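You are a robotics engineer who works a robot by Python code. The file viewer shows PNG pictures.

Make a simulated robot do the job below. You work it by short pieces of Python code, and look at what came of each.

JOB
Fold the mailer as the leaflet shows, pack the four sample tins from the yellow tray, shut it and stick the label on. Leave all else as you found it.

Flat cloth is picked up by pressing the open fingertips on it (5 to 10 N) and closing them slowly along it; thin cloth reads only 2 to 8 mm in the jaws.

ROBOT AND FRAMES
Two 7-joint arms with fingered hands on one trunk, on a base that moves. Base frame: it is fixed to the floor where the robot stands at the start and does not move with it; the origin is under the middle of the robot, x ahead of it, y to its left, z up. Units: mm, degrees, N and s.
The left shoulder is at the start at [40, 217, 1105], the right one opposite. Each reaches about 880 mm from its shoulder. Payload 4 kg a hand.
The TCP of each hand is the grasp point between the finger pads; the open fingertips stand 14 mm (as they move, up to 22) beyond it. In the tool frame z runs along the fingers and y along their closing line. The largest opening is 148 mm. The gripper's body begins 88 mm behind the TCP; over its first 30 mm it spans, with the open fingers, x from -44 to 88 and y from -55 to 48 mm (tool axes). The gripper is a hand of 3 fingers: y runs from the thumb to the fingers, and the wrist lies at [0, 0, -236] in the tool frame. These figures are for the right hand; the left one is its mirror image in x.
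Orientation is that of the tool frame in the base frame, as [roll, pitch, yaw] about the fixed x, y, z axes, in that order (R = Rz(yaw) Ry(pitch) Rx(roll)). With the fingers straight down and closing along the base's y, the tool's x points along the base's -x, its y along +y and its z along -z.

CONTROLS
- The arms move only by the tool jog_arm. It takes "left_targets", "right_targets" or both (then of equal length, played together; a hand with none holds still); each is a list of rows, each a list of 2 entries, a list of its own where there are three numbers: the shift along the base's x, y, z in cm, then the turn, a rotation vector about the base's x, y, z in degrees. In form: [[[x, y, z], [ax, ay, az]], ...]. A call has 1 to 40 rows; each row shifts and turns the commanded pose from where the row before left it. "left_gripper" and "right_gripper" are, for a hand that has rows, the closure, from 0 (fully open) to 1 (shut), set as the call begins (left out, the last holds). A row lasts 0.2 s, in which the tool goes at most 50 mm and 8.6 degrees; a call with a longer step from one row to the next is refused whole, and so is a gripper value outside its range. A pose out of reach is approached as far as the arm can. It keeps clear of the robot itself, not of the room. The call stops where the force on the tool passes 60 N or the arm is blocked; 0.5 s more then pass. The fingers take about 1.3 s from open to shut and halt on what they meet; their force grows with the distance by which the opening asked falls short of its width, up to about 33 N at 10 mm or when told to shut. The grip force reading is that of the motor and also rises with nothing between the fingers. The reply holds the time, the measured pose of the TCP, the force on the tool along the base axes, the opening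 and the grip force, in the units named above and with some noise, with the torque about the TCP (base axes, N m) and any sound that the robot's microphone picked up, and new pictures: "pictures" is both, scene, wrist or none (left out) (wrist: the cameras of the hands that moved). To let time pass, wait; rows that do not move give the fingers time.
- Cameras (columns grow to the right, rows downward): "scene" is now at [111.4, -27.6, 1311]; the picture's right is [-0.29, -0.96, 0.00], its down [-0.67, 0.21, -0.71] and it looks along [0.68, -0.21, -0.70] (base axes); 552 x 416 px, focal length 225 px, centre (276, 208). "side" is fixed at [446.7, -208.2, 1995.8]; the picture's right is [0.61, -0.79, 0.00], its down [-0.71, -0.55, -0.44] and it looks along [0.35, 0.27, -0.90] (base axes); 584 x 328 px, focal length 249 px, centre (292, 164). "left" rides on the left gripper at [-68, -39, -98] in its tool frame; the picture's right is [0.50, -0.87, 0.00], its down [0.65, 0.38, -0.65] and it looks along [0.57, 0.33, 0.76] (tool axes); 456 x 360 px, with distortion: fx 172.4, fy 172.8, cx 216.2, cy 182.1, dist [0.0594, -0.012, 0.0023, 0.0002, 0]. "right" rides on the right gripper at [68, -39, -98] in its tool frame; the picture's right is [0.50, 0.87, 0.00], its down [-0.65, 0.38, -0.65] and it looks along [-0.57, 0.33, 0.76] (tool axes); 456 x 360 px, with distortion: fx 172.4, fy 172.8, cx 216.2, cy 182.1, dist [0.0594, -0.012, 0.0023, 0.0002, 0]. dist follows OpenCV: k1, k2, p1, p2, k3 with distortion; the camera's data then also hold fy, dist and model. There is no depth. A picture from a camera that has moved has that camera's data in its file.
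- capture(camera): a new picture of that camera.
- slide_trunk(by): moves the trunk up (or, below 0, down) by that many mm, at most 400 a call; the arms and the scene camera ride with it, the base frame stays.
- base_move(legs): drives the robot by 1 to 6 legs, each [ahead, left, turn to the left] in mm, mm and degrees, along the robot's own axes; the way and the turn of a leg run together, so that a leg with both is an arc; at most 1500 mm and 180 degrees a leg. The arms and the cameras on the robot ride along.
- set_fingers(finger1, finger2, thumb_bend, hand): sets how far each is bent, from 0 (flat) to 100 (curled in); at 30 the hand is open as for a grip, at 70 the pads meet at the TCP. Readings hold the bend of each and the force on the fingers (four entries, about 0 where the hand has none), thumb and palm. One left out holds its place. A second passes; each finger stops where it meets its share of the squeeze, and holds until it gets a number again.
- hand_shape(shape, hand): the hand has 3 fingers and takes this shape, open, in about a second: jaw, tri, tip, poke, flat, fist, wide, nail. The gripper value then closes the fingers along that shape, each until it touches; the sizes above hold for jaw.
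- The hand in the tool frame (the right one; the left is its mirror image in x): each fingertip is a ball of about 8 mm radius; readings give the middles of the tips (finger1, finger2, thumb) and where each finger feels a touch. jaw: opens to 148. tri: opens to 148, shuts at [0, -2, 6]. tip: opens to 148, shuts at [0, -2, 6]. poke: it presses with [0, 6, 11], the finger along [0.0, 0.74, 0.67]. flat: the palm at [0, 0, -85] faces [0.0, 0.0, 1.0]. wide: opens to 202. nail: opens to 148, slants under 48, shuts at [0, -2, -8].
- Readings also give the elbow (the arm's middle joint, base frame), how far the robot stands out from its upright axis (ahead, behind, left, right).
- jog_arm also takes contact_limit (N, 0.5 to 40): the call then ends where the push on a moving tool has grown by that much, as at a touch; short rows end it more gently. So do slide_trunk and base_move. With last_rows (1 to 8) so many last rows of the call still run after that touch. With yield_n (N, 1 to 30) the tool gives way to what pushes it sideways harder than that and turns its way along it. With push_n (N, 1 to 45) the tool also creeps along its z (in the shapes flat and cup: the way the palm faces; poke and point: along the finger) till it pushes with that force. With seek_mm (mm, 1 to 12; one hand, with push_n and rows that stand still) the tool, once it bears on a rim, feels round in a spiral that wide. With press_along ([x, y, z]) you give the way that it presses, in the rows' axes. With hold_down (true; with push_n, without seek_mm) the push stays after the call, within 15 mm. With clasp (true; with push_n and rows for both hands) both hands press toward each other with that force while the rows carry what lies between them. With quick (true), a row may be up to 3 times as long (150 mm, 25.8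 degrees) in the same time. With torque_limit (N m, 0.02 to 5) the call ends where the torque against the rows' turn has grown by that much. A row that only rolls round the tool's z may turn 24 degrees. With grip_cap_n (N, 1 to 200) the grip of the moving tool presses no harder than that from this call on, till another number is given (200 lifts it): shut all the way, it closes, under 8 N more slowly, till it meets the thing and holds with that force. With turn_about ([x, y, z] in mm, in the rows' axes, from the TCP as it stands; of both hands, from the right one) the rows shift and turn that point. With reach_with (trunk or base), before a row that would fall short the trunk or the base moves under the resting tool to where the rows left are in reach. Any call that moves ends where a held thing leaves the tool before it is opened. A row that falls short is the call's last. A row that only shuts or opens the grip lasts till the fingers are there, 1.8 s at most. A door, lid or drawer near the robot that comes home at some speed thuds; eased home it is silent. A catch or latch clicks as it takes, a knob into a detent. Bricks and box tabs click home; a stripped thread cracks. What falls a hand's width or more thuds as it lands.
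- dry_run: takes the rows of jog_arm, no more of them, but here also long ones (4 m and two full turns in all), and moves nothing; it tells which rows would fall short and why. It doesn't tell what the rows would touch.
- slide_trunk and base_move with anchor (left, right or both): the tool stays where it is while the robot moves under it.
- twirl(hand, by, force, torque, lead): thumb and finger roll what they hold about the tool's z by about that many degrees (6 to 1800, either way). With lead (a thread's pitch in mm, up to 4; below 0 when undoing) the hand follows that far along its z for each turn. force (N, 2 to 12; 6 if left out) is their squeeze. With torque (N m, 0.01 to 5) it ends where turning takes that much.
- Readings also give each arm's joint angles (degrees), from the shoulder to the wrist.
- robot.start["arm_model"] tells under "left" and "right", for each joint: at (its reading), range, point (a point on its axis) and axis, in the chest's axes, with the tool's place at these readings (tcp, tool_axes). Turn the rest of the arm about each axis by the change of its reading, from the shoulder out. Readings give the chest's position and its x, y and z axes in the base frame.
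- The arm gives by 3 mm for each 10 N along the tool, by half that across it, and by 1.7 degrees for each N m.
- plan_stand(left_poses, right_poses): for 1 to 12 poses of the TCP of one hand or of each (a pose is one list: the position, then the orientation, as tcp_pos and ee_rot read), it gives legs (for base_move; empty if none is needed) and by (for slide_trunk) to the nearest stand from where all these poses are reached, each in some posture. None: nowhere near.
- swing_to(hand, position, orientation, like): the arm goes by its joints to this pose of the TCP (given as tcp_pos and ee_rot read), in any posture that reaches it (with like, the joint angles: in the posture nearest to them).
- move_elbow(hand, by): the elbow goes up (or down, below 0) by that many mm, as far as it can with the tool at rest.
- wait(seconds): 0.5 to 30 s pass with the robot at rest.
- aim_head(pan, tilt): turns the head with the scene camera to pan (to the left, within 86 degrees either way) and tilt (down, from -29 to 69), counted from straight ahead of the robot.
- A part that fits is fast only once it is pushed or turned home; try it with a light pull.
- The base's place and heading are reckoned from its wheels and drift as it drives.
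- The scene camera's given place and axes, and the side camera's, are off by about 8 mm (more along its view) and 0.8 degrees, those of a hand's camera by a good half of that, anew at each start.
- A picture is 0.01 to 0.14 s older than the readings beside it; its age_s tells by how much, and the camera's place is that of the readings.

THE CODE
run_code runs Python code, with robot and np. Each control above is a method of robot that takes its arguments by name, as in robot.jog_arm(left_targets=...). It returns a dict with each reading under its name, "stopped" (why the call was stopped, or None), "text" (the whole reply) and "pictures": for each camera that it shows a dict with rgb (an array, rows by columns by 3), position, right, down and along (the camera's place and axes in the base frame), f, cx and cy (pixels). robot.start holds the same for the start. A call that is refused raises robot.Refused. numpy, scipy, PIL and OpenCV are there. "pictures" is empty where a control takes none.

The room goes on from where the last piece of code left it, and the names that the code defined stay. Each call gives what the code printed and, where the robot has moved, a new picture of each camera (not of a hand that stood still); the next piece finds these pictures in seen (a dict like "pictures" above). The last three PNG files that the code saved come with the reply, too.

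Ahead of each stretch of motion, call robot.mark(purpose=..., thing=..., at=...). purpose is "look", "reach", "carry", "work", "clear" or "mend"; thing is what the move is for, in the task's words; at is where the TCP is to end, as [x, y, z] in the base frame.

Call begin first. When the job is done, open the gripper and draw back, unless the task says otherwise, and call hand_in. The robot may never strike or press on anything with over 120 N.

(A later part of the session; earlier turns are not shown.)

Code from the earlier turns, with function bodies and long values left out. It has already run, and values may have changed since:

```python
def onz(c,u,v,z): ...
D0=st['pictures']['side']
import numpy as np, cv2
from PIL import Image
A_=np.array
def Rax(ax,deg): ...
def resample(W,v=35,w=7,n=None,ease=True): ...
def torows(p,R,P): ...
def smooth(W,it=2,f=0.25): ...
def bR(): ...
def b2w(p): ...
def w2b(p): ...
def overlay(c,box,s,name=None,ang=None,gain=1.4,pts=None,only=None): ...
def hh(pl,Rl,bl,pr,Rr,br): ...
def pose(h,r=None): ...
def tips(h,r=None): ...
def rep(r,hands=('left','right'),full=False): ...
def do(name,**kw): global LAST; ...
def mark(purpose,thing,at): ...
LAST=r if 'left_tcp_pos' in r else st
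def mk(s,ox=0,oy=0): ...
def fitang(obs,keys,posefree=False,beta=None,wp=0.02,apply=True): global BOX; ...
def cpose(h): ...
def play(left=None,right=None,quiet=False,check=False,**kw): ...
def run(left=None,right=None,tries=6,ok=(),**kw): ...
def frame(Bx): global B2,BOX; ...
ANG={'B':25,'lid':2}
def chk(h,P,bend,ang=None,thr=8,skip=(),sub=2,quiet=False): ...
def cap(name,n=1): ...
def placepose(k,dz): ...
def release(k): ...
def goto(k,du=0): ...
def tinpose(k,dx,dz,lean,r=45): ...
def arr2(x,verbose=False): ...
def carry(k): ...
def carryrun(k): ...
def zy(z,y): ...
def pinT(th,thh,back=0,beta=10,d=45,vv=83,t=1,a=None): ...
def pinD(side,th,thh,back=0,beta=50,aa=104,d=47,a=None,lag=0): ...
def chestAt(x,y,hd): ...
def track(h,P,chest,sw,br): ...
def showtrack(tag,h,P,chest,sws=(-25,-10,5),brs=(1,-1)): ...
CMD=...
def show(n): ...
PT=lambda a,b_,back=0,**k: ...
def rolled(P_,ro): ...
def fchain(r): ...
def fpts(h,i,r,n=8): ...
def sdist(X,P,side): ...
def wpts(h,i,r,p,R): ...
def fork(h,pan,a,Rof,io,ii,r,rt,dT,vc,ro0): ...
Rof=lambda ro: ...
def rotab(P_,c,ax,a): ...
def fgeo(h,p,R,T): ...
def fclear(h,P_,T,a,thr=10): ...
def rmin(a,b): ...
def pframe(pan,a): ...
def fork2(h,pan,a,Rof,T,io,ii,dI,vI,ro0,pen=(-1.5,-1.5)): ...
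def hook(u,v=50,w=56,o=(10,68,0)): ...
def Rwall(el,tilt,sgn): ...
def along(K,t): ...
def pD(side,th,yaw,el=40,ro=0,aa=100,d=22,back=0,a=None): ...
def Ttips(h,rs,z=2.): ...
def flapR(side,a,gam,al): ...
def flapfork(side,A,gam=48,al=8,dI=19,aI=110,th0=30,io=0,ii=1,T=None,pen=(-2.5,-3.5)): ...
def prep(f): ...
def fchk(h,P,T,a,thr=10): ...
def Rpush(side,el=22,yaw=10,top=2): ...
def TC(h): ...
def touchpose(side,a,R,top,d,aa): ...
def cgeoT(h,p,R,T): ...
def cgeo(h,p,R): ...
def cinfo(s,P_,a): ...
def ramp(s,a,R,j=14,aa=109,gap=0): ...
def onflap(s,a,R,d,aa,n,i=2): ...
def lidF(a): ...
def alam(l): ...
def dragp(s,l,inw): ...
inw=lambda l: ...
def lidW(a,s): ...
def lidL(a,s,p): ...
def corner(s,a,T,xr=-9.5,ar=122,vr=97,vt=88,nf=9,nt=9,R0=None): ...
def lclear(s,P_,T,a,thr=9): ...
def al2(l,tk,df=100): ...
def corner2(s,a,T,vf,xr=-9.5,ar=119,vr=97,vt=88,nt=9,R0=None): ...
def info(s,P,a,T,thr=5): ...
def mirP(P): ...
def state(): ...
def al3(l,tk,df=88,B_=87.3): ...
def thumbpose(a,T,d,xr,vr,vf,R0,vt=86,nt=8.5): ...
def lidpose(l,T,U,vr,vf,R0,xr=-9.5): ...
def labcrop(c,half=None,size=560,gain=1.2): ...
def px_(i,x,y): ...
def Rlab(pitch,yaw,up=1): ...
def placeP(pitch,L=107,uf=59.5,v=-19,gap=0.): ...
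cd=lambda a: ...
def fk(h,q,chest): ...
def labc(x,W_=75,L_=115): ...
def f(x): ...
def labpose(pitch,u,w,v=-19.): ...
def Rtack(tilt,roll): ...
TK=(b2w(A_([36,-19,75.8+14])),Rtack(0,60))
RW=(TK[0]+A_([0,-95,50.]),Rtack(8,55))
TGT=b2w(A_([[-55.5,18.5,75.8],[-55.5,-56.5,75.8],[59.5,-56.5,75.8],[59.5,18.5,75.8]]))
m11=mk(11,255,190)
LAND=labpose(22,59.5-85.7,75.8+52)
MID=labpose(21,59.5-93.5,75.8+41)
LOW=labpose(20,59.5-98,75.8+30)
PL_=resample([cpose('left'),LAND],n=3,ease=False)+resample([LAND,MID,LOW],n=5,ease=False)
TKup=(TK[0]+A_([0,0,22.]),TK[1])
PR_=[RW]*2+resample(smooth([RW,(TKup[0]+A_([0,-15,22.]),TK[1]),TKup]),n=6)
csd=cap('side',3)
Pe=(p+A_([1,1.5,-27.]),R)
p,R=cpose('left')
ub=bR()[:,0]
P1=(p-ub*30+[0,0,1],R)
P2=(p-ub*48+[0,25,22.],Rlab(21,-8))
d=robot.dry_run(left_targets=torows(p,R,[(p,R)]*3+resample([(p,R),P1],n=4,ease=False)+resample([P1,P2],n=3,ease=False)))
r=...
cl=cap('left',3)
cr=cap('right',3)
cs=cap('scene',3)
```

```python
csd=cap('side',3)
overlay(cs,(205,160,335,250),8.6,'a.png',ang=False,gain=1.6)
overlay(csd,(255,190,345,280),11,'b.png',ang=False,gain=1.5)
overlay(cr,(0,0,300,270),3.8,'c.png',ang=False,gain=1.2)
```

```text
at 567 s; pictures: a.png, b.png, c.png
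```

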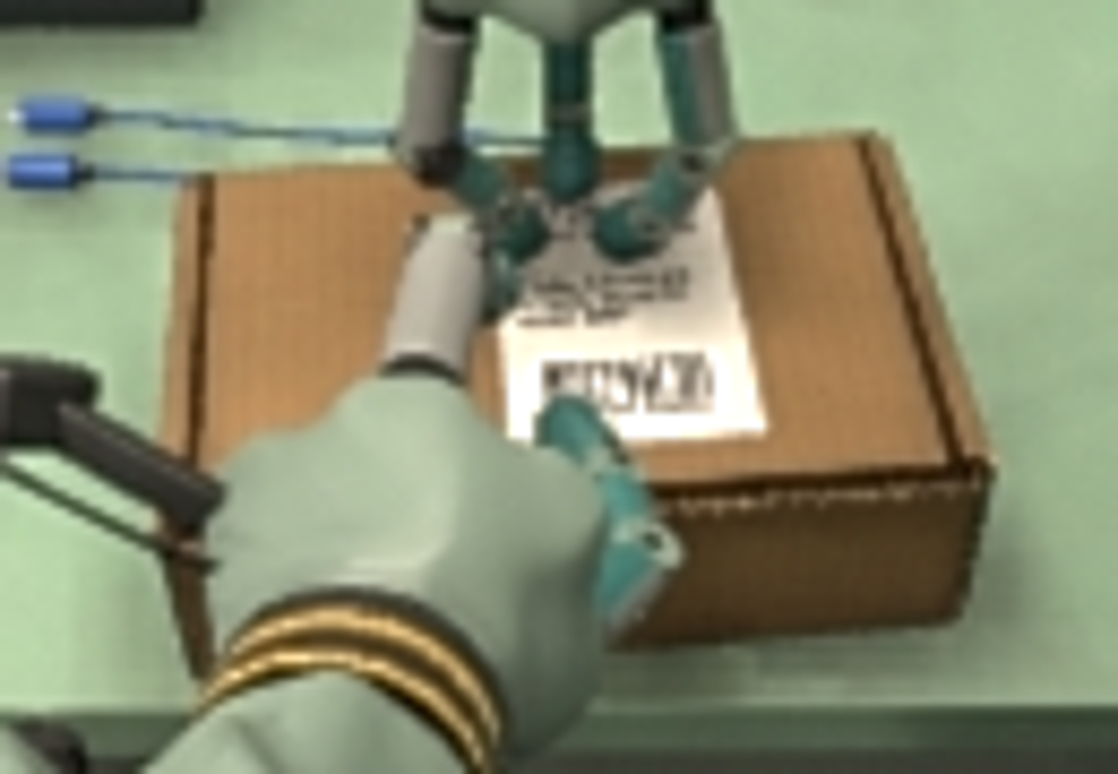

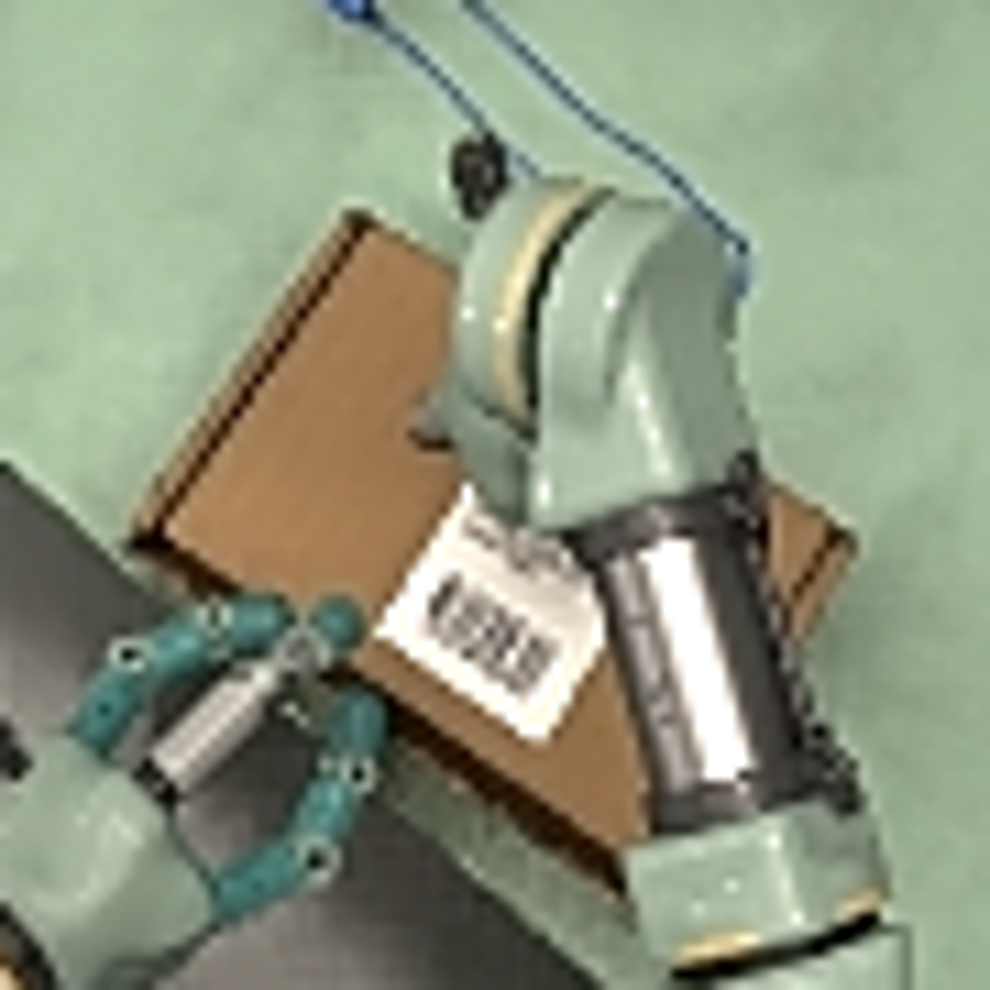

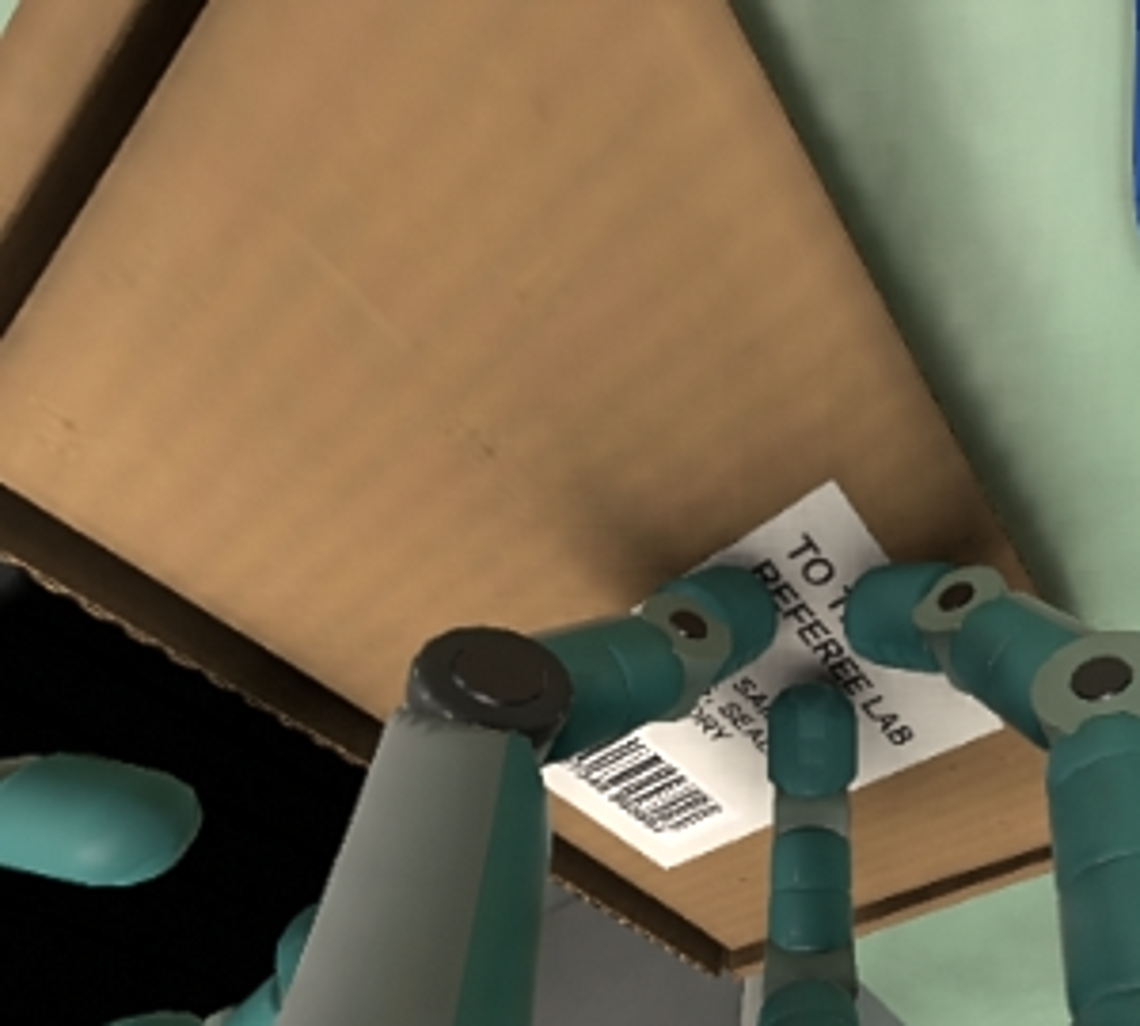

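```python
ms=mk(8.6,205,160);m38=mk(3.8)
B2=dict(c=A_([615.,-120,803]),yaw=4.);BOX=dict(B2)
obs=[(cs,ms,{'Lf_R':(948,465),'Lr_L':(215,175),'Lr_R':(853,137),'C_FR':(958,622),'Ft_R':(992,485)}),
(csd,m11,{'Lf_L':(160,537),'Lr_L':(370,222),'Lr_R':(832,530)}),
(cr,m38,{'Lf_R':(728,950),'Ft_R':(722,977)}),(cl,mk(2.5),{'Lf_L':(113,209),'Ft_L':(14,215),'Ft_R':(593,580)})]
x=fitang(obs,['F'],posefree=True);print(BOX);frame(BOX)
for k,c_,m_,q in (('NR',cs,ms,(767,432)),('FR',cs,ms,(717,187)),('NL',cs,ms,(508,440)),('NL',csd,m11,(375,633)),('NR',csd,m11,(540,744)),('FL',cr,m38,(834,480)),('NR',cr,m38,(668,868)),('FL',cl,mk(2.5),(514,215))):
    print(k,w2b(onz(c_,*m_(*q),803+(75.5 if k[0]=='F' else 74))).round(1))
print('box corners',b2w(A_([[-78,121,0],[-78,-121,0]])).round(0),'edge x',518.5+0.033*A_([0,-240]))
print(w2b(tips('right')).round(1))
overlay(cs,(205,160,335,250),8.6,'a.png',gain=1.6,only=('lid','F','SR'))
```

```text
{'F': 84.2} dpose [-3.   0.5 -0.3  0. ] rms 0.9
{'c': array([ 612. , -119.5,  803. ]), 'yaw': np.float64(3.729755893149627)}
NR [-56.9 -57.1  74. ]
FR [ 54.9 -58.2  75.5]
NL [-52.1  19.6  74. ]
NL [-58.7  16.4  74. ]
NR [-58.  -59.2  74. ]
FL [58.7 15.9 75.5]
NR [-52.3 -58.   74. ]
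FL [55.8 18.9 75.5]
box corners [[ 526.   -4.  803.]
 [ 542. -245.  803.]] edge x [518.5 510.6]
[[ 54.3  -9.1  82. ]
 [ 27.8 -22.6  82.5]
 [ 29.1   6.9  81.5]]
at 567 s; pictures: a.png
```

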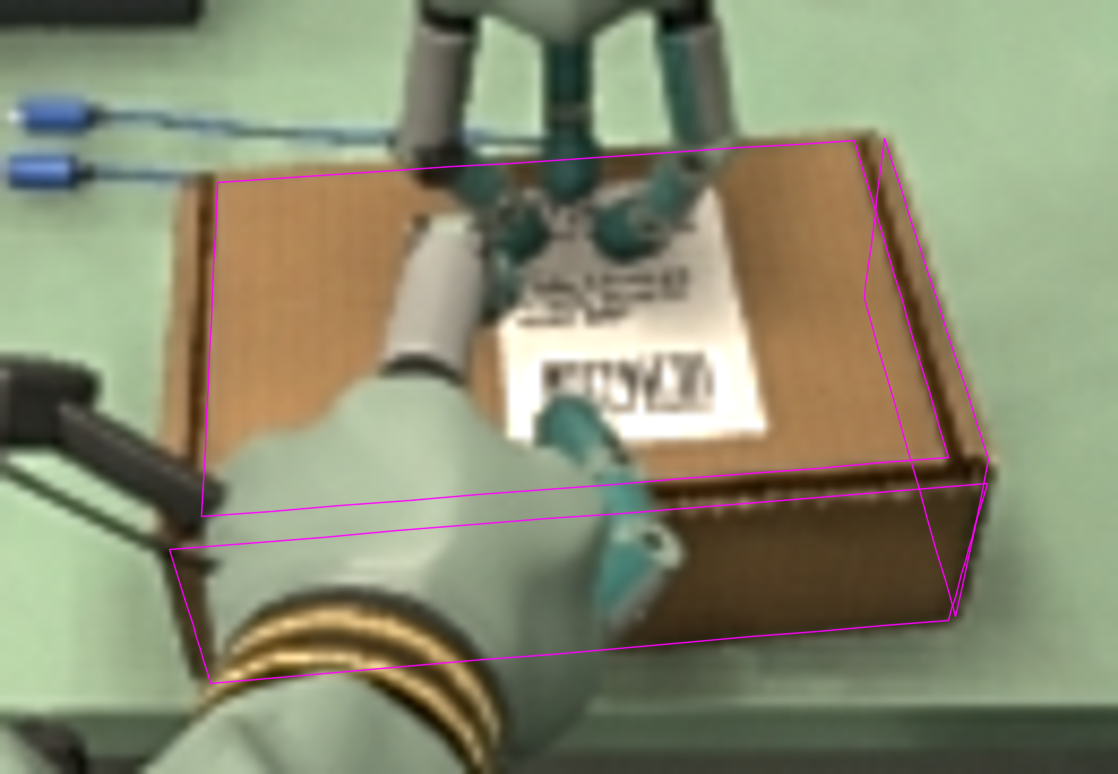

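```python
TL=A_(LAST['left_fingertips'],float);Rs=Rlab(13,BOX['yaw']-3)
mid=(TL[0]+TL[1])/2
def stopP(u,w,v,R): return b2w(A_([u,v,w]))-R@mid,R
p,R=cpose('left');print(w2b(tips('left')).round(0))
S1_=stopP(-104,92,8,Rlab(17,-3));S2_=stopP(-104,60,0,Rs);S3_=stopP(-94,54,0,Rs)
PP_=resample(smooth([(p,R),S1_,S2_,S3_]),n=7)
fchk('left',PP_,TL,ANG,8);print(w2b(A_([S3_[0]+Rs@t for t in TL])).round(0))
pr,Rr=pose('right')
Rend=Rax(bR()[:,1],-3)@Rax([0,0,1],4)@Rr;pend=b2w(A_([-39,-20,87.]))
print('end tips',w2b(A_([pend+Rend@A_(t) for t in LAST['right_fingertips']])).round(1),hh(*S3_,[61]*3,pend,Rend,[65]*3))
mark('reach','front wall of the mailer, to stop it sliding',S3_[0])
r=run(left=PP_,check=True)
cl=cap('left',3);overlay(cl,(0,0,456,360),2.5,'b.png',gain=1.5,only=('lid','F'))
```

```text
[[-78.  46. 114.]
 [-86.   5. 114.]
 [-68.  23. 147.]]
  fchk left {'F:f0': (2.6, 12), 'F:f1': (3.7, 12), 'F:f2': (5.0, 12)}
[[-93.  21.  54.]
 [-95. -21.  54.]
 [-85.  -0.  88.]]
end tips [[-21.  -19.1  81.4]
 [-46.6 -34.5  80.6]
 [-47.3  -4.9  79.6]] (13, 'tip2', 'f2.2')
t 569.4 stopped: None
  left p [515.2, -123.7, 870.3] rot [-102.9, -0.6, -89.8] F [-1.7, 0.8, 1.3] T [0.01, 0.03, 0.07] w 33.8 gf 0.2 bend [62.0, 61.0, 61.0] ff [1.8, 0.0, 0.0, 0.0, 0.1, 0.0]
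    q [47.6, 8.9, -89.8, 126.2, 29.3, -150.2, -42.1] elbow [357.5, 135.9, 857.2] tips(box) [[-93.8, 21.9, 54.6], [-95.3, -19.3, 54.5], [-85.5, 1.7, 88.5]]
  >> left_touch: [[-22.0, 7.5, 14.4], -, -]
  >> right_touch: [[14.4, 7.6, 15.9], -, -]
  >> left joints allow a turn about the tool's z of: [150.0, -100.0]
   cmd-meas left [ 0.6 -1.7 -0.4] 0.8
at 569 s; pictures: scene, left, side, b.png
```

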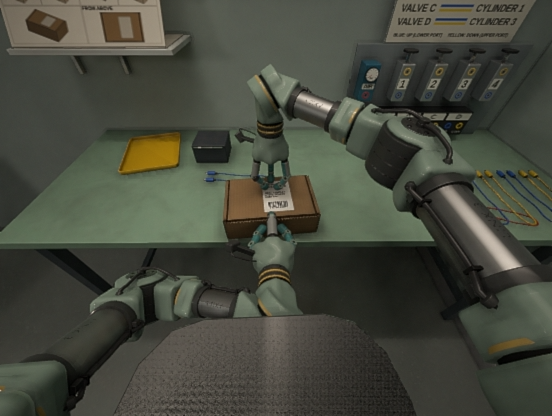

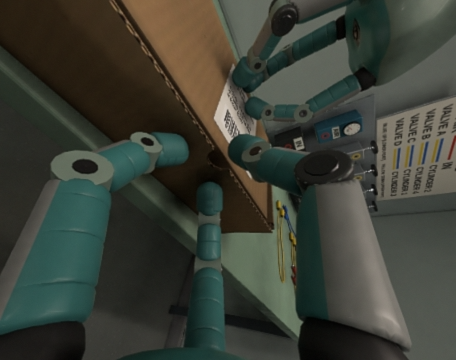

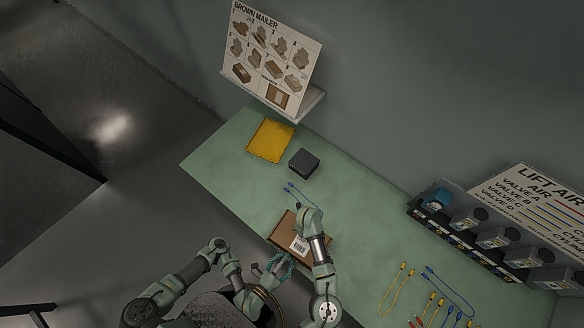

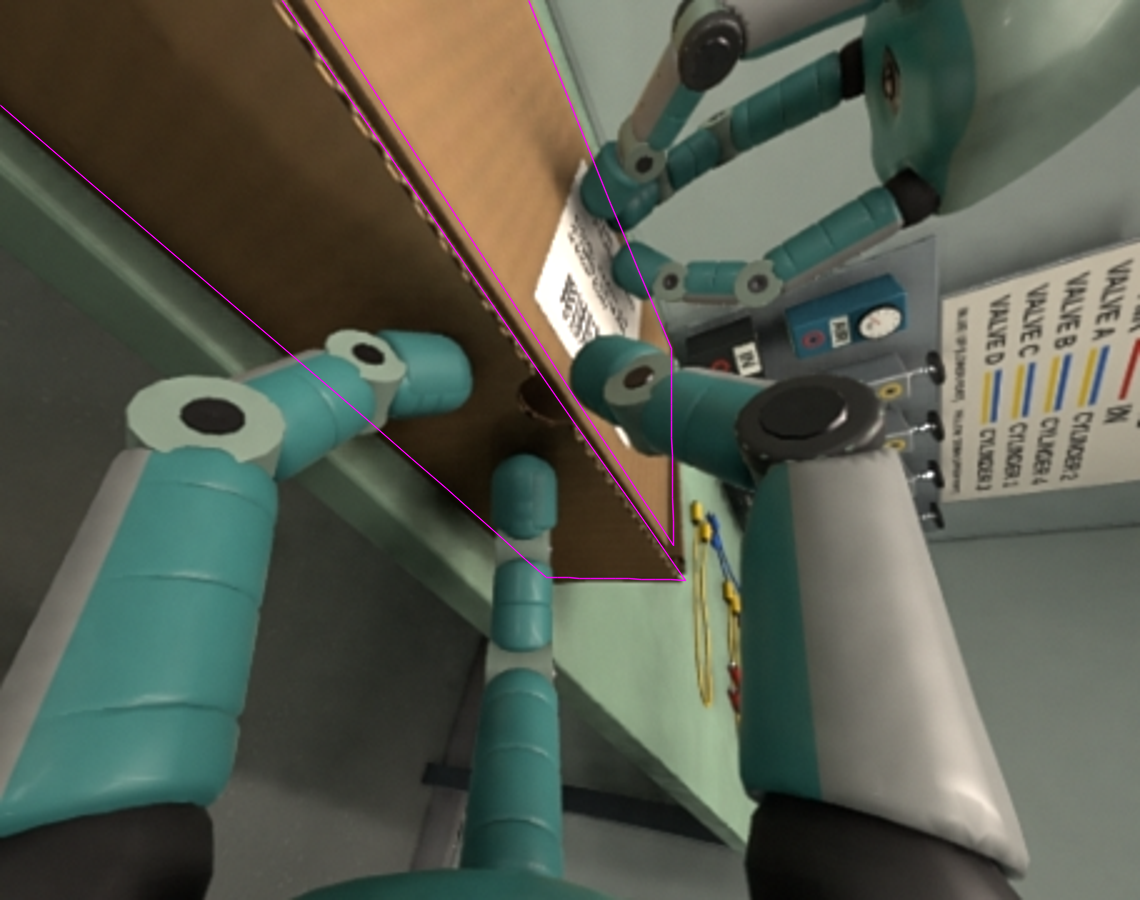

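```python
pr,Rr=pose('right');CMD['right']=None
Rmid=Rax(bR()[:,1],-2.5)@Rax([0,0,1],2)@Rr
pend=b2w(A_([-39,-20,0]));pend[2]=pr[2]-1.2
pm=pr+(pend-pr)*0.2
PP_=[(pr,Rr)]*4+resample([(pr,Rr),(pm,Rmid)],n=3,ease=False)+resample([(pm,Rmid),(pend,Rend)],n=10,ease=False)+[(pend,Rend)]*3
mark('work','label',pend)
r=play(right=PP_,check=True,push_n=7)
rep(r,['left']);print(LAST['right_fingertips'])
cl=cap('left',3);cr=cap('right',3);cs=cap('scene',3)
overlay(cl,(0,0,456,360),2.5,'b.png',gain=1.5,only=('lid','F'));overlay(cr,(0,0,456,360),2.5,'c.png',gain=1.1,only=('lid','F'))
```

```text
t 573.6 stopped: None
  right p [575.6, -142.8, 889.3] rot [178.7, -2.8, 32.6] F [2.2, 0.2, 7.9] T [-0.02, 0.04, -0.04] w 16.7 gf 0.0 bend [65.0, 66.0, 66.0] ff [0.1, 2.5, 0.0, 0.0, 5.5, 0.0]
    q [88.4, 16.2, -82.7, 88.1, -134.1, 117.3, -90.5] elbow [443.9, -396.8, 1093.9] tips(box) [[-20.9, -22.5, 81.0], [-46.1, -33.7, 81.1], [-44.7, -7.3, 80.2]]
  >> left_mean force: [-2.77, -0.03, 0.42]
  >> left_touch: [[-22.7, 8.4, 14.9], -, -]
  >> right_mean force: [2.08, 0.73, 7.3]
  >> right_touch: [-, [-14.0, 3.5, 14.6], [-4.8, -16.5, 14.5]]
  >> right joints allow a turn about the tool's z of: [280.0, -90.0]
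t 573.6 stopped: None
  left p [514.8, -123.2, 869.4] rot [-102.9, -0.4, -89.7] F [-2.4, -0.5, 1.1] T [0.0, 0.01, 0.08] w 33.0 gf 0.1 bend [61.0, 61.0, 61.0] ff [2.7, 0.0, 0.0, 0.1, 0.0, 0.0]
    q [47.6, 8.8, -89.7, 126.1, 29.4, -150.2, -42.1] elbow [357.5, 135.9, 857.2] tips(box) [[-92.4, 22.5, 53.4], [-95.6, -18.7, 53.5], [-85.9, 2.2, 87.6]]
  >> left_mean force: [-2.77, -0.03, 0.42]
  >> left_touch: [[-22.7, 8.4, 14.9], -, -]
  >> right_mean force: [2.08, 0.73, 7.3]
  >> right_touch: [-, [-14.0, 3.5, 14.6], [-4.8, -16.5, 14.5]]
  >> right joints allow a turn about the tool's z of: [280.0, -90.0]
[[13.8, 9.4, 6.2], [-13.7, 7.1, 4.7], [0.2, -15.4, 5.8]]
at 574 s; pictures: scene, right, side, b.png, c.png
```

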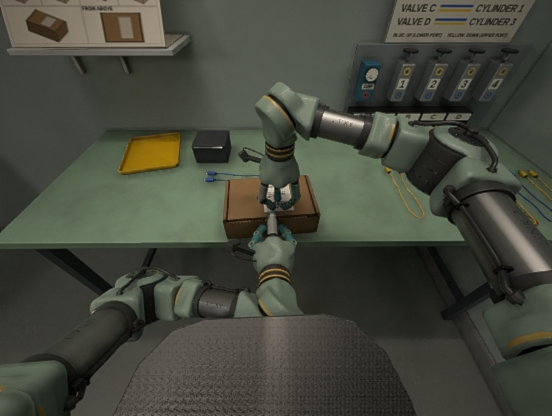

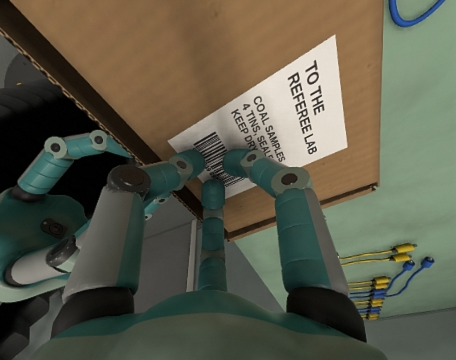

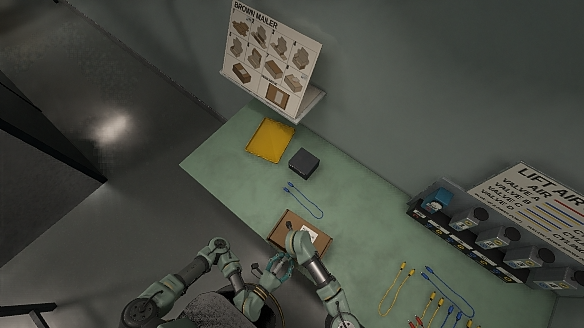

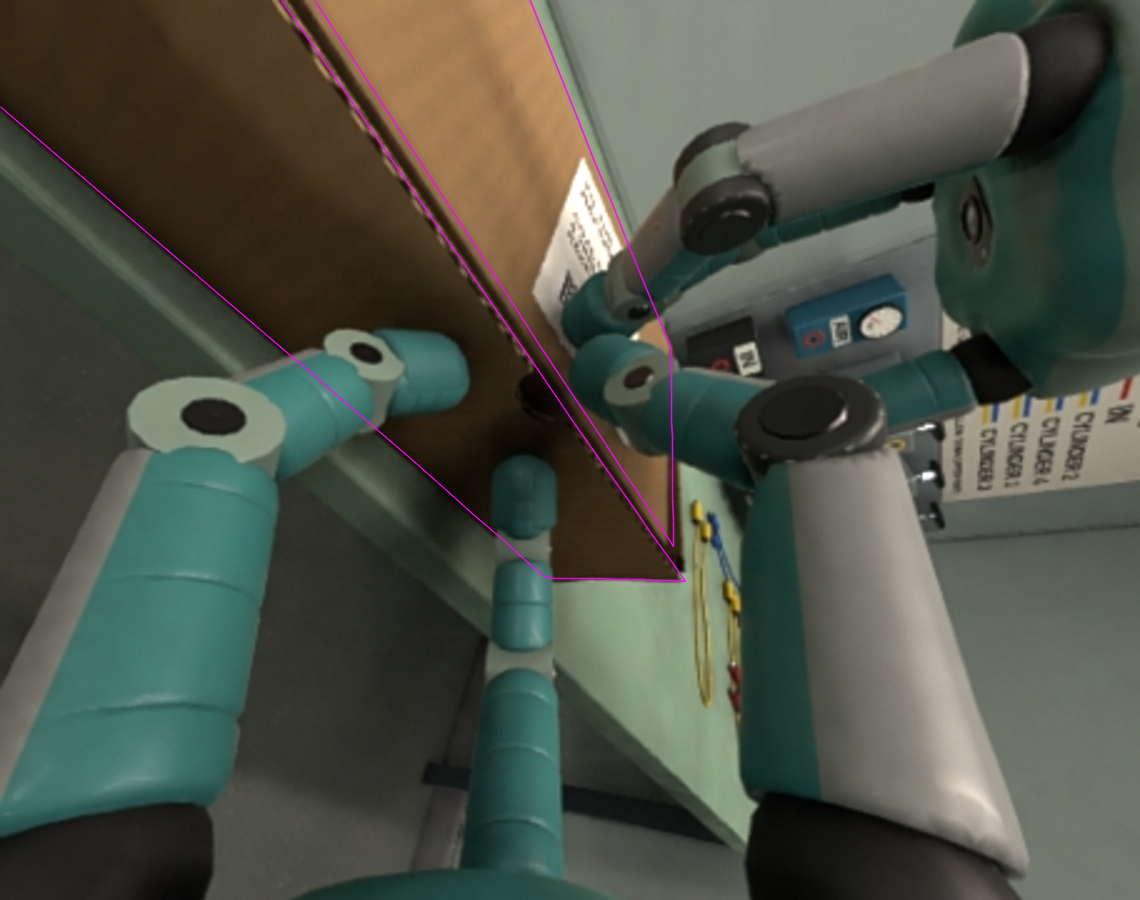

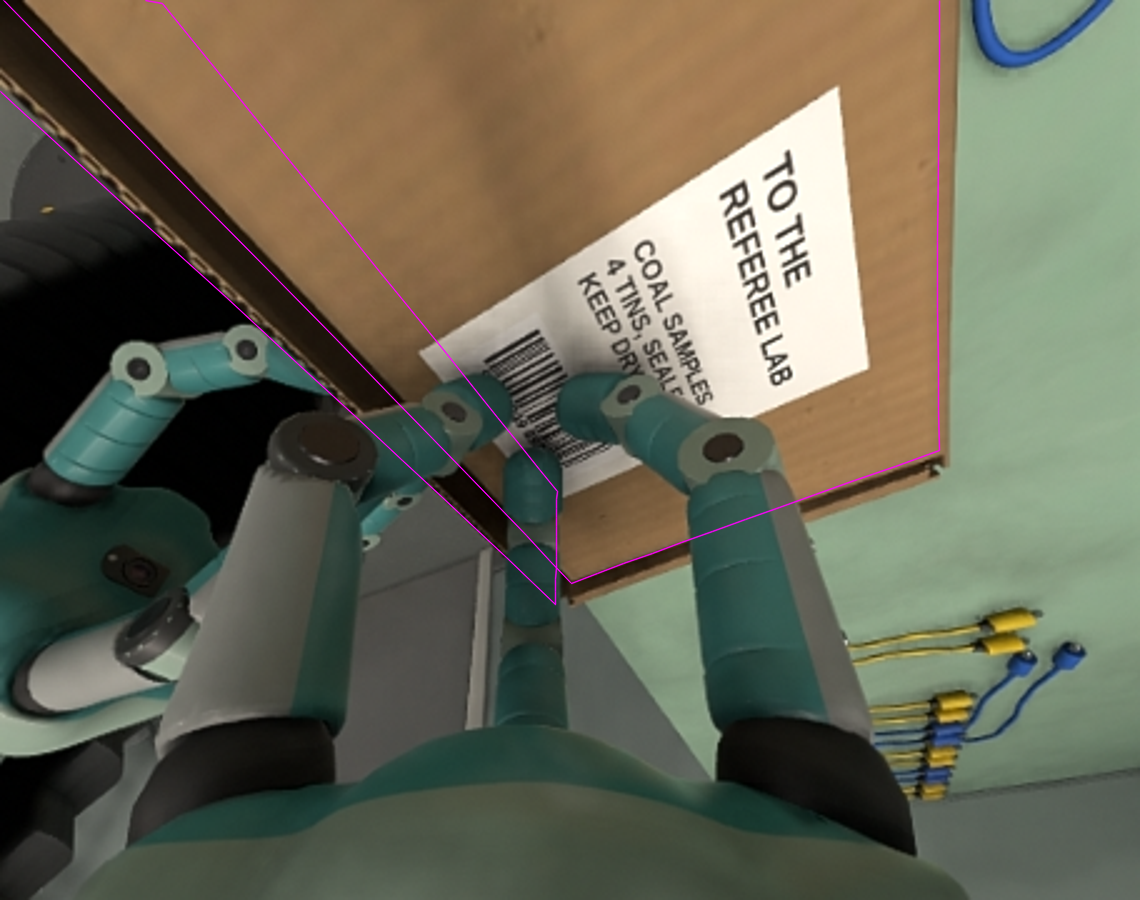

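```python
CMD['right']=None
pr,Rr=pose('right');pl,Rl=cpose('left');ub=bR()[:,0]
R1=(pr+A_([3,-8,55.]),Rr);L1_=(pl-ub*22+[0,10,12.],Rl)
R2_=(A_([560.,-370,1030]),Rax([1,0,0],15)@Rr);La=(A_([490.,-50,945]),Rlab(20,-12));L2_=(A_([560.,170,1000]),Rlab(28,-22))
A1=resample([(pr,Rr),R1],n=3,ease=False);B1=resample([(pl,Rl),L1_],n=3,ease=False)
n=11;A2=resample(smooth([R1,(R1[0]+A_([0,-60,50.]),Rr),R2_]),n=n);B2_=resample(smooth([L1_,La,L2_]),n=n)
print([hh(*a,[30]*3,*b,[30]*3)[0] for a,b in zip(B2_,A2)]);chk('left',[L1_]+B2_,[30]*3,ANG,12);chk('right',[R1]+A2,[30]*3,ANG,12)
d=robot.dry_run(left_targets=torows(pl,Rl,B1+B2_),right_targets=torows(pr,Rr,A1+A2));print(d['text'].split('\n')[0]);assert 'every row' in d['text']
mark('clear','shut and labelled mailer',R2_[0])
r=run(left=B1,right=A1,quiet=True)
r=run(left=B2_,right=A2,left_gripper=0,right_gripper=0,grip_cap_n=200)
cs=cap('scene',5);csd=cap('side',5)
overlay(cs,(205,160,335,250),8.6,'a.png',ang=False,gain=1.5)
overlay(csd,(255,190,345,280),11,'b.png',ang=False,gain=1.4)
```

```text
[4, 18, 60, 98, 129, 172, 220, 270, 323, 376, 403]
  chk left 12 {}
  chk right 12 {}
left hand would fall short: row 6, 7, 8, 9, 10, 11, 12, 13, 14 (row 6: joint 4 at its end (1 is at the shoulder); short by 30.0 mm and 4.0 degrees; another posture of the arm reaches the last pose; with reach_with the robot looks for a place from which the rows are in reach)
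Traceback (most recent call last):
  File "code387", line 8, in <module>
    d=robot.dry_run(left_targets=torows(pl,Rl,B1+B2_),right_targets=torows(pr,Rr,A1+A2));print(d['text'].split('\n')[0]);assert 'every row' in d['text']
                                                                                                                                ^^^^^^^^^^^^^^^^^^^^^^^^
AssertionError
at 574 s; pictures: scene, side
```

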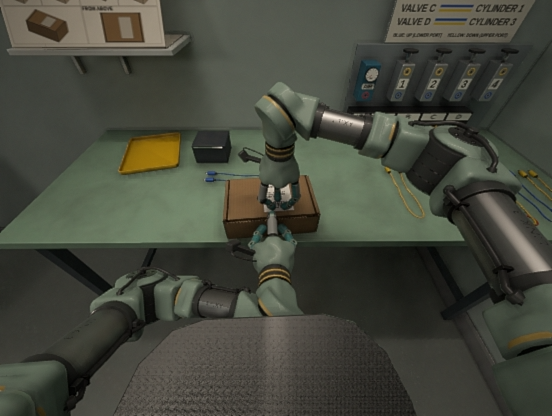

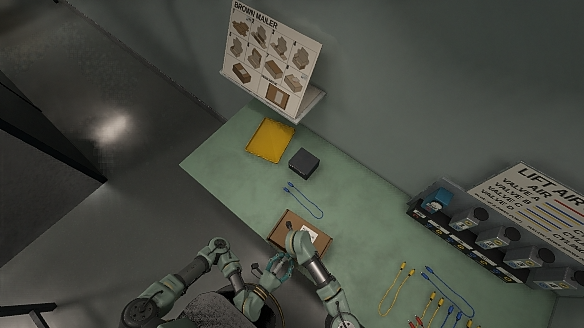

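```python
R1=(pr+A_([8,-18,80.]),Rr);L1_=(pl-ub*14+[0,4,26.],Rl)
R2_=(A_([580.,-380,1030]),Rax([1,0,0],15)@Rr);La=(A_([508.,-100,965]),Rlab(12,-3));Lb=(A_([585.,30,985]),Rlab(12,-6));L2_=(A_([660.,215,990]),Rlab(14,-8))
A1=resample([(pr,Rr),R1],n=4,ease=False);B1=resample([(pl,Rl),(pl-ub*13,Rl),L1_],n=4,ease=False)
n=13;A2=resample(smooth([R1,(R1[0]+A_([5,-90,45.]),Rr),R2_]),n=n);B2_=resample(smooth([L1_,La,Lb,L2_]),n=n)
bd=lambda i:[max(30,61-6*(i+1))]*3
print([hh(*a,bd(i),*b,bd(i))[0] for i,(a,b) in enumerate(zip(B2_,A2))]);chk('left',[L1_]+B2_,lambda t:bd(int(t*13)-1),ANG,12);chk('right',[R1]+A2,[30]*3,ANG,12)
d=robot.dry_run(left_targets=torows(pl,Rl,B1+B2_),right_targets=torows(pr,Rr,A1+A2));print(d['text'].split('\n')[0])
```

```text
[34, 32, 44, 58, 86, 128, 177, 227, 278, 331, 383, 436, 463]
  chk left 14 {'F:tip0': (8.9, 0.0), 'F:tip1': (11.1, 0.0)}
  chk right 14 {}
every row is in reach
at 574 s; pictures: scene, side
```

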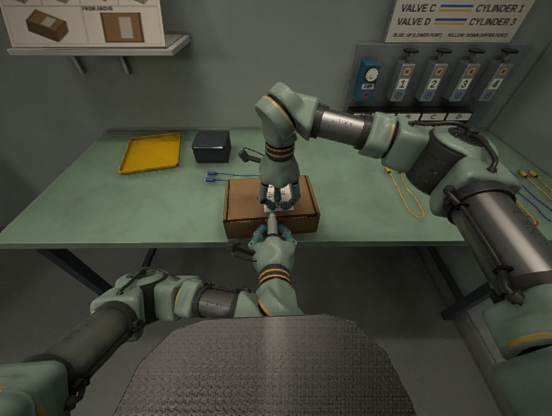

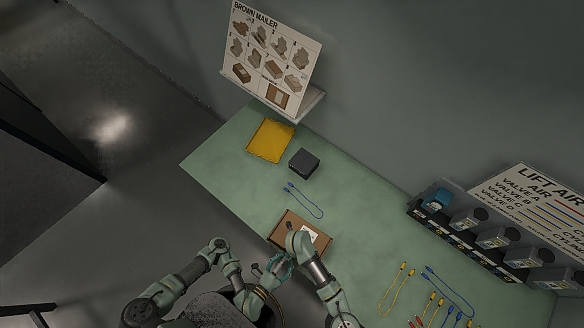

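```python
mark('clear','shut and labelled mailer',R2_[0])
r=run(left=B1,right=A1,quiet=True)
r=run(left=B2_,right=A2,left_gripper=0,right_gripper=0)
cs=cap('scene',5);csd=cap('side',5)
overlay(cs,(205,160,335,250),8.6,'a.png',ang=False,gain=1.5)
overlay(csd,(255,190,345,280),11,'b.png',ang=False,gain=1.4)
im0=np.clip(np.float32(D0['rgb'])*1.4,0,255).astype(np.uint8);im1=np.clip(csd['rgb']*1.4,0,255).astype(np.uint8)
box_=(200,100,560,328);Image.fromarray(np.vstack([np.array(Image.fromarray(i).crop(box_).resize((1080,684),Image.BICUBIC)) for i in (im0,im1)])).save('c.png')
```

```text
t 578.3 stopped: None
  left p [661.7, 218.0, 989.2] rot [-103.9, -0.4, -98.2] F [0.3, -0.2, -0.2] T [0.01, 0.0, -0.03] w 146.9 gf 0.0 bend [30.0, 30.0, 30.0] ff [0.0, 0.0, 0.0, 0.1, 0.0, 0.0]
    q [61.6, 69.3, -65.6, 121.1, 27.0, -51.2, -95.2] elbow [228.5, 436.9, 1039.1] tips(box) [[81.9, 403.5, 144.2], [52.9, 264.6, 144.9], [96.9, 328.6, 264.4]]
  right p [579.4, -378.6, 1027.6] rot [-168.8, -10.3, 31.5] F [-0.6, -0.4, 0.6] T [-0.01, -0.02, 0.02] w 145.9 gf 0.0 bend [30.0, 30.0, 31.0] ff [0.0, 0.0, 0.0, 0.1, 0.0, 0.1]
    q [101.5, 49.0, -79.1, 85.8, -115.4, 121.3, -123.0] elbow [339.4, -579.1, 1159.3] tips(box) [[33.4, -257.6, 224.6], [-90.9, -322.8, 198.8], [-89.2, -184.6, 234.6]]
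  >> left joints allow a turn about the tool's z of: [120.0, -360.0]
  >> right joints allow a turn about the tool's z of: [320.0, -50.0]
   cmd-meas left [-1.7 -3.   0.8] 0.5
   cmd-meas right [ 0.6 -1.4  2.4] 0.7
at 578 s; pictures: scene, right, left, side, a.png, b.png, c.png
```

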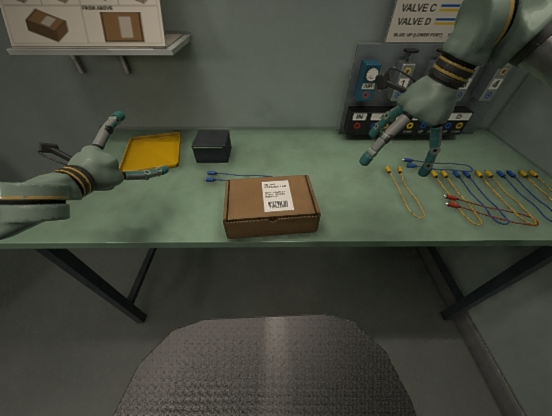

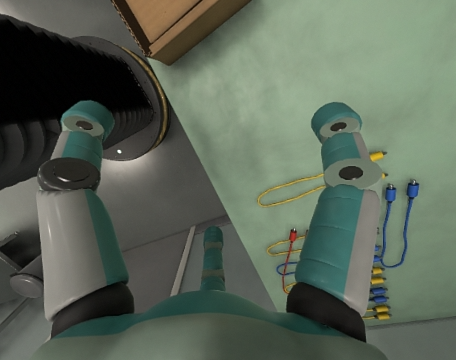

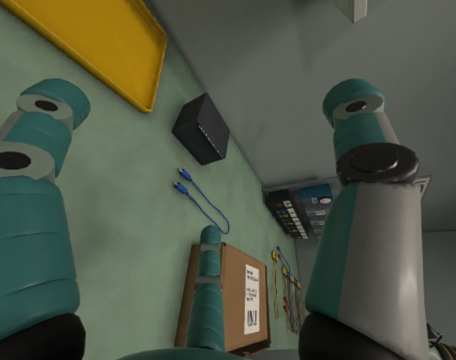

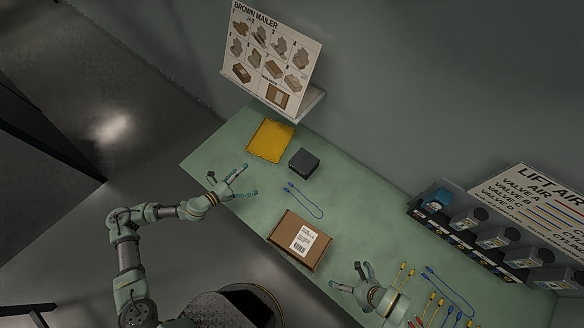

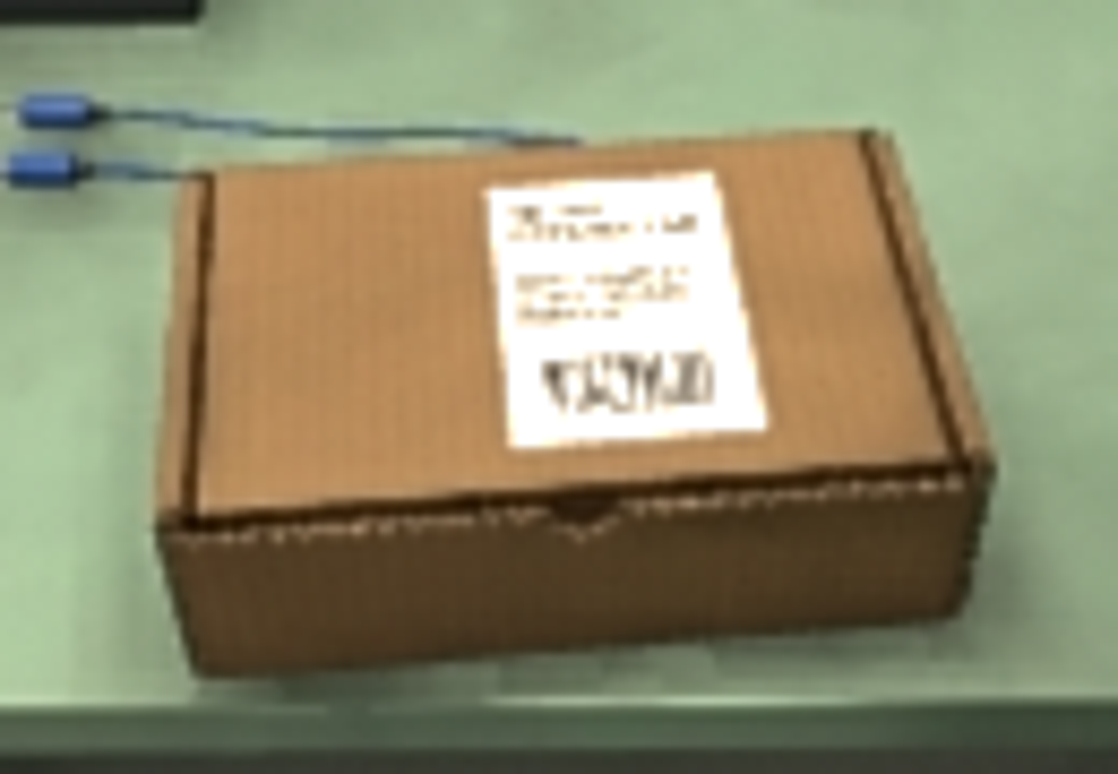

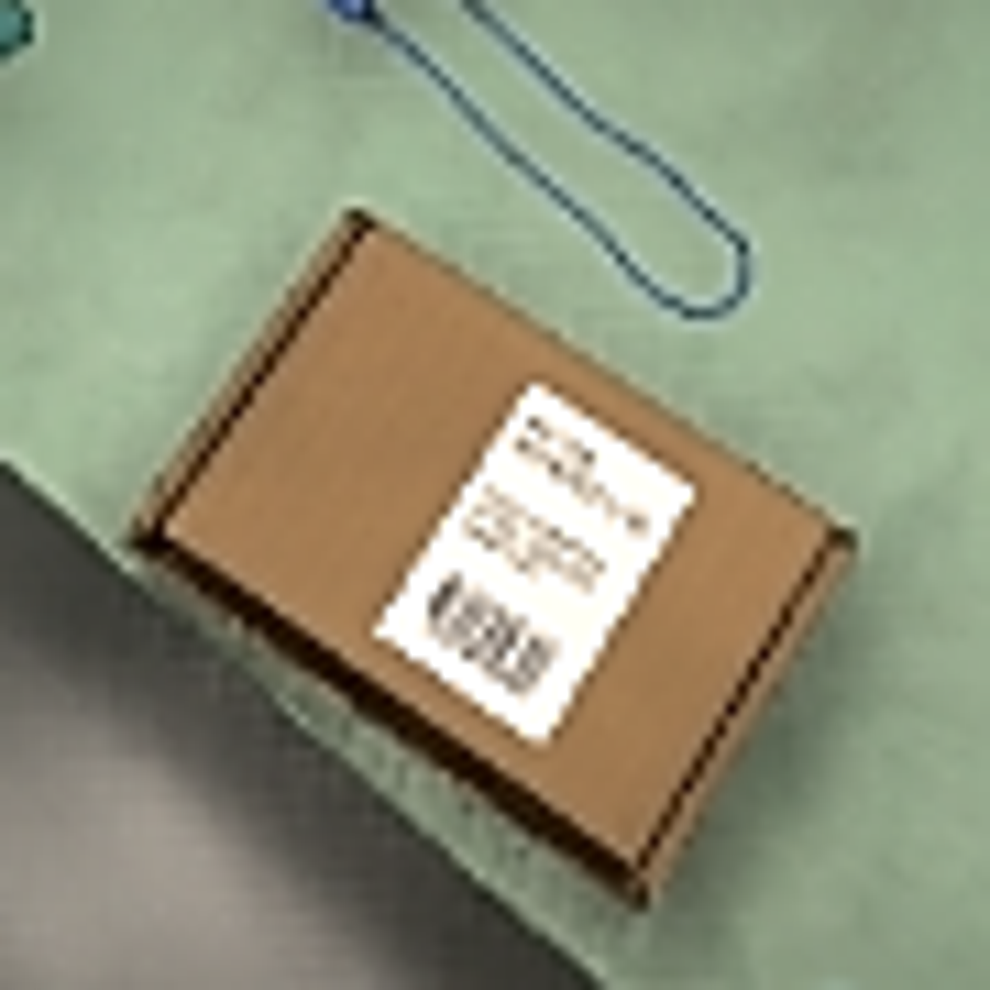

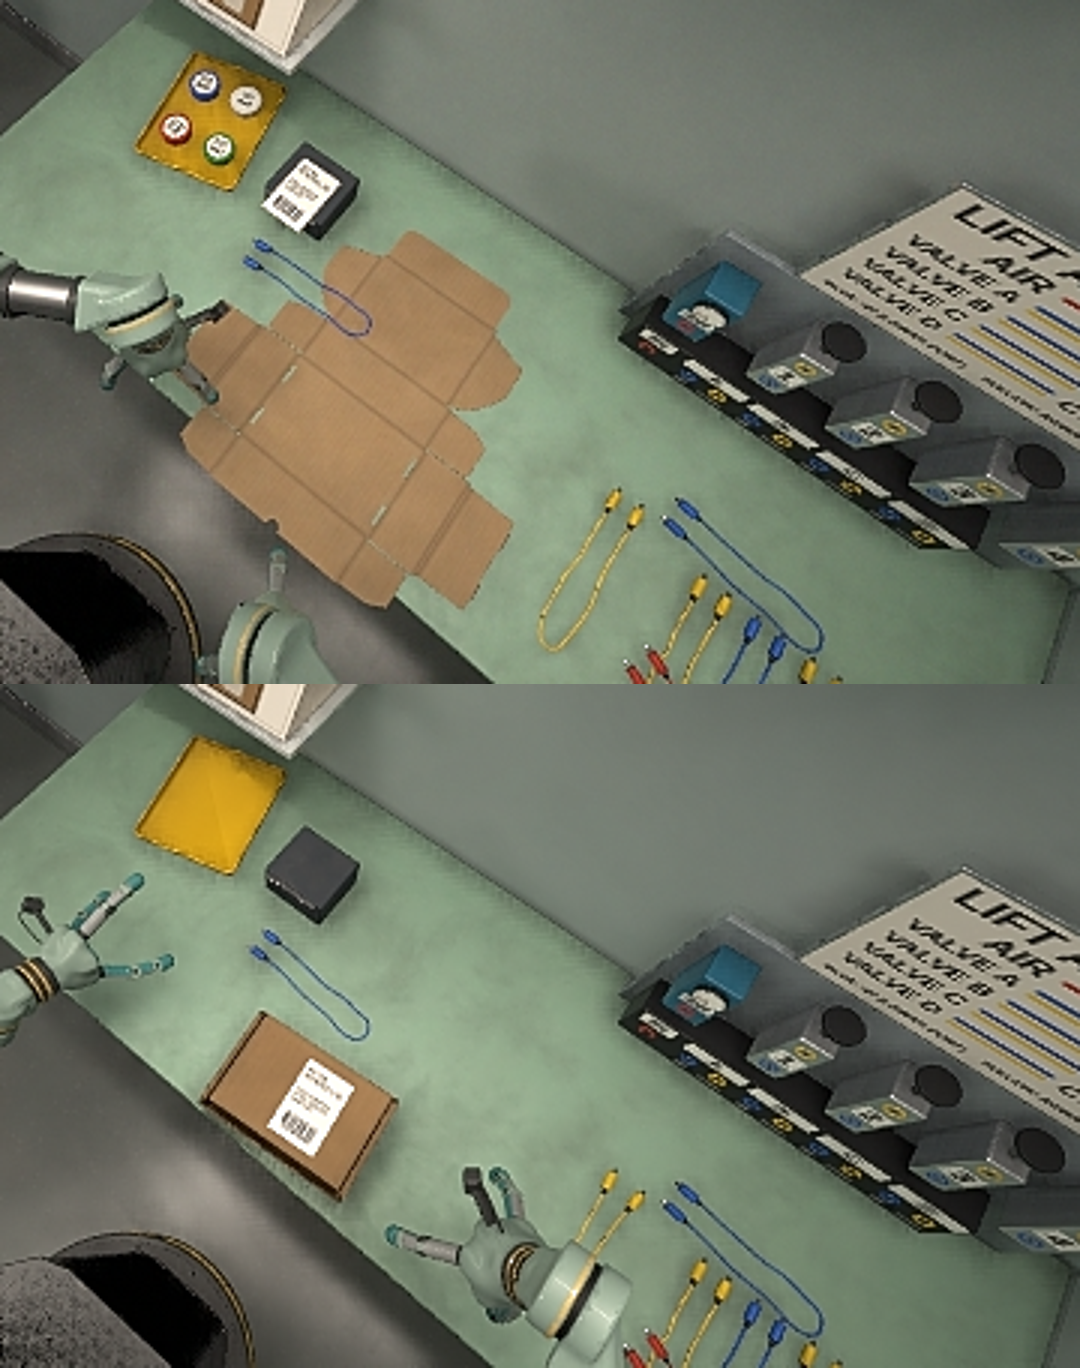

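```python
cA,cLA=cs,cap('left',5)
r=do('wait',seconds=6);print([l for l in r['text'].split('\n') if any(w in l.lower() for w in('sound','click','thud'))])
cs=cap('scene',5);cl=cap('left',5)
a=np.hstack([overlay(c,(215,170,330,245),4.9,None,ang=False,gain=1.3) for c in (cA,cs)])
b=np.hstack([overlay(c,(165,235,280,360),4.9,None,ang=False,gain=1.8) for c in (cLA,cl)])
Image.fromarray(np.vstack([a,b])).save('a.png')
H,_=cv2.findHomography(A_([(160,537),(370,222),(832,530),(630,868)],float),A_([(-70.7,109),(76.3,109),(76.3,-109),(-70.7,-109)],float))
Lq=cv2.perspectiveTransform(A_([[(373,632),(540,746),(697,490),(533,380)]],float),H)[0];print(Lq.round(1),Lq.mean(0).round(1))
```

```text
[]
[[-54.   19.4]
 [-53.1 -57.1]
 [ 60.1 -57.1]
 [ 60.1  19.7]] [  3.3 -18.8]
at 584 s; pictures: scene, side, a.png
```

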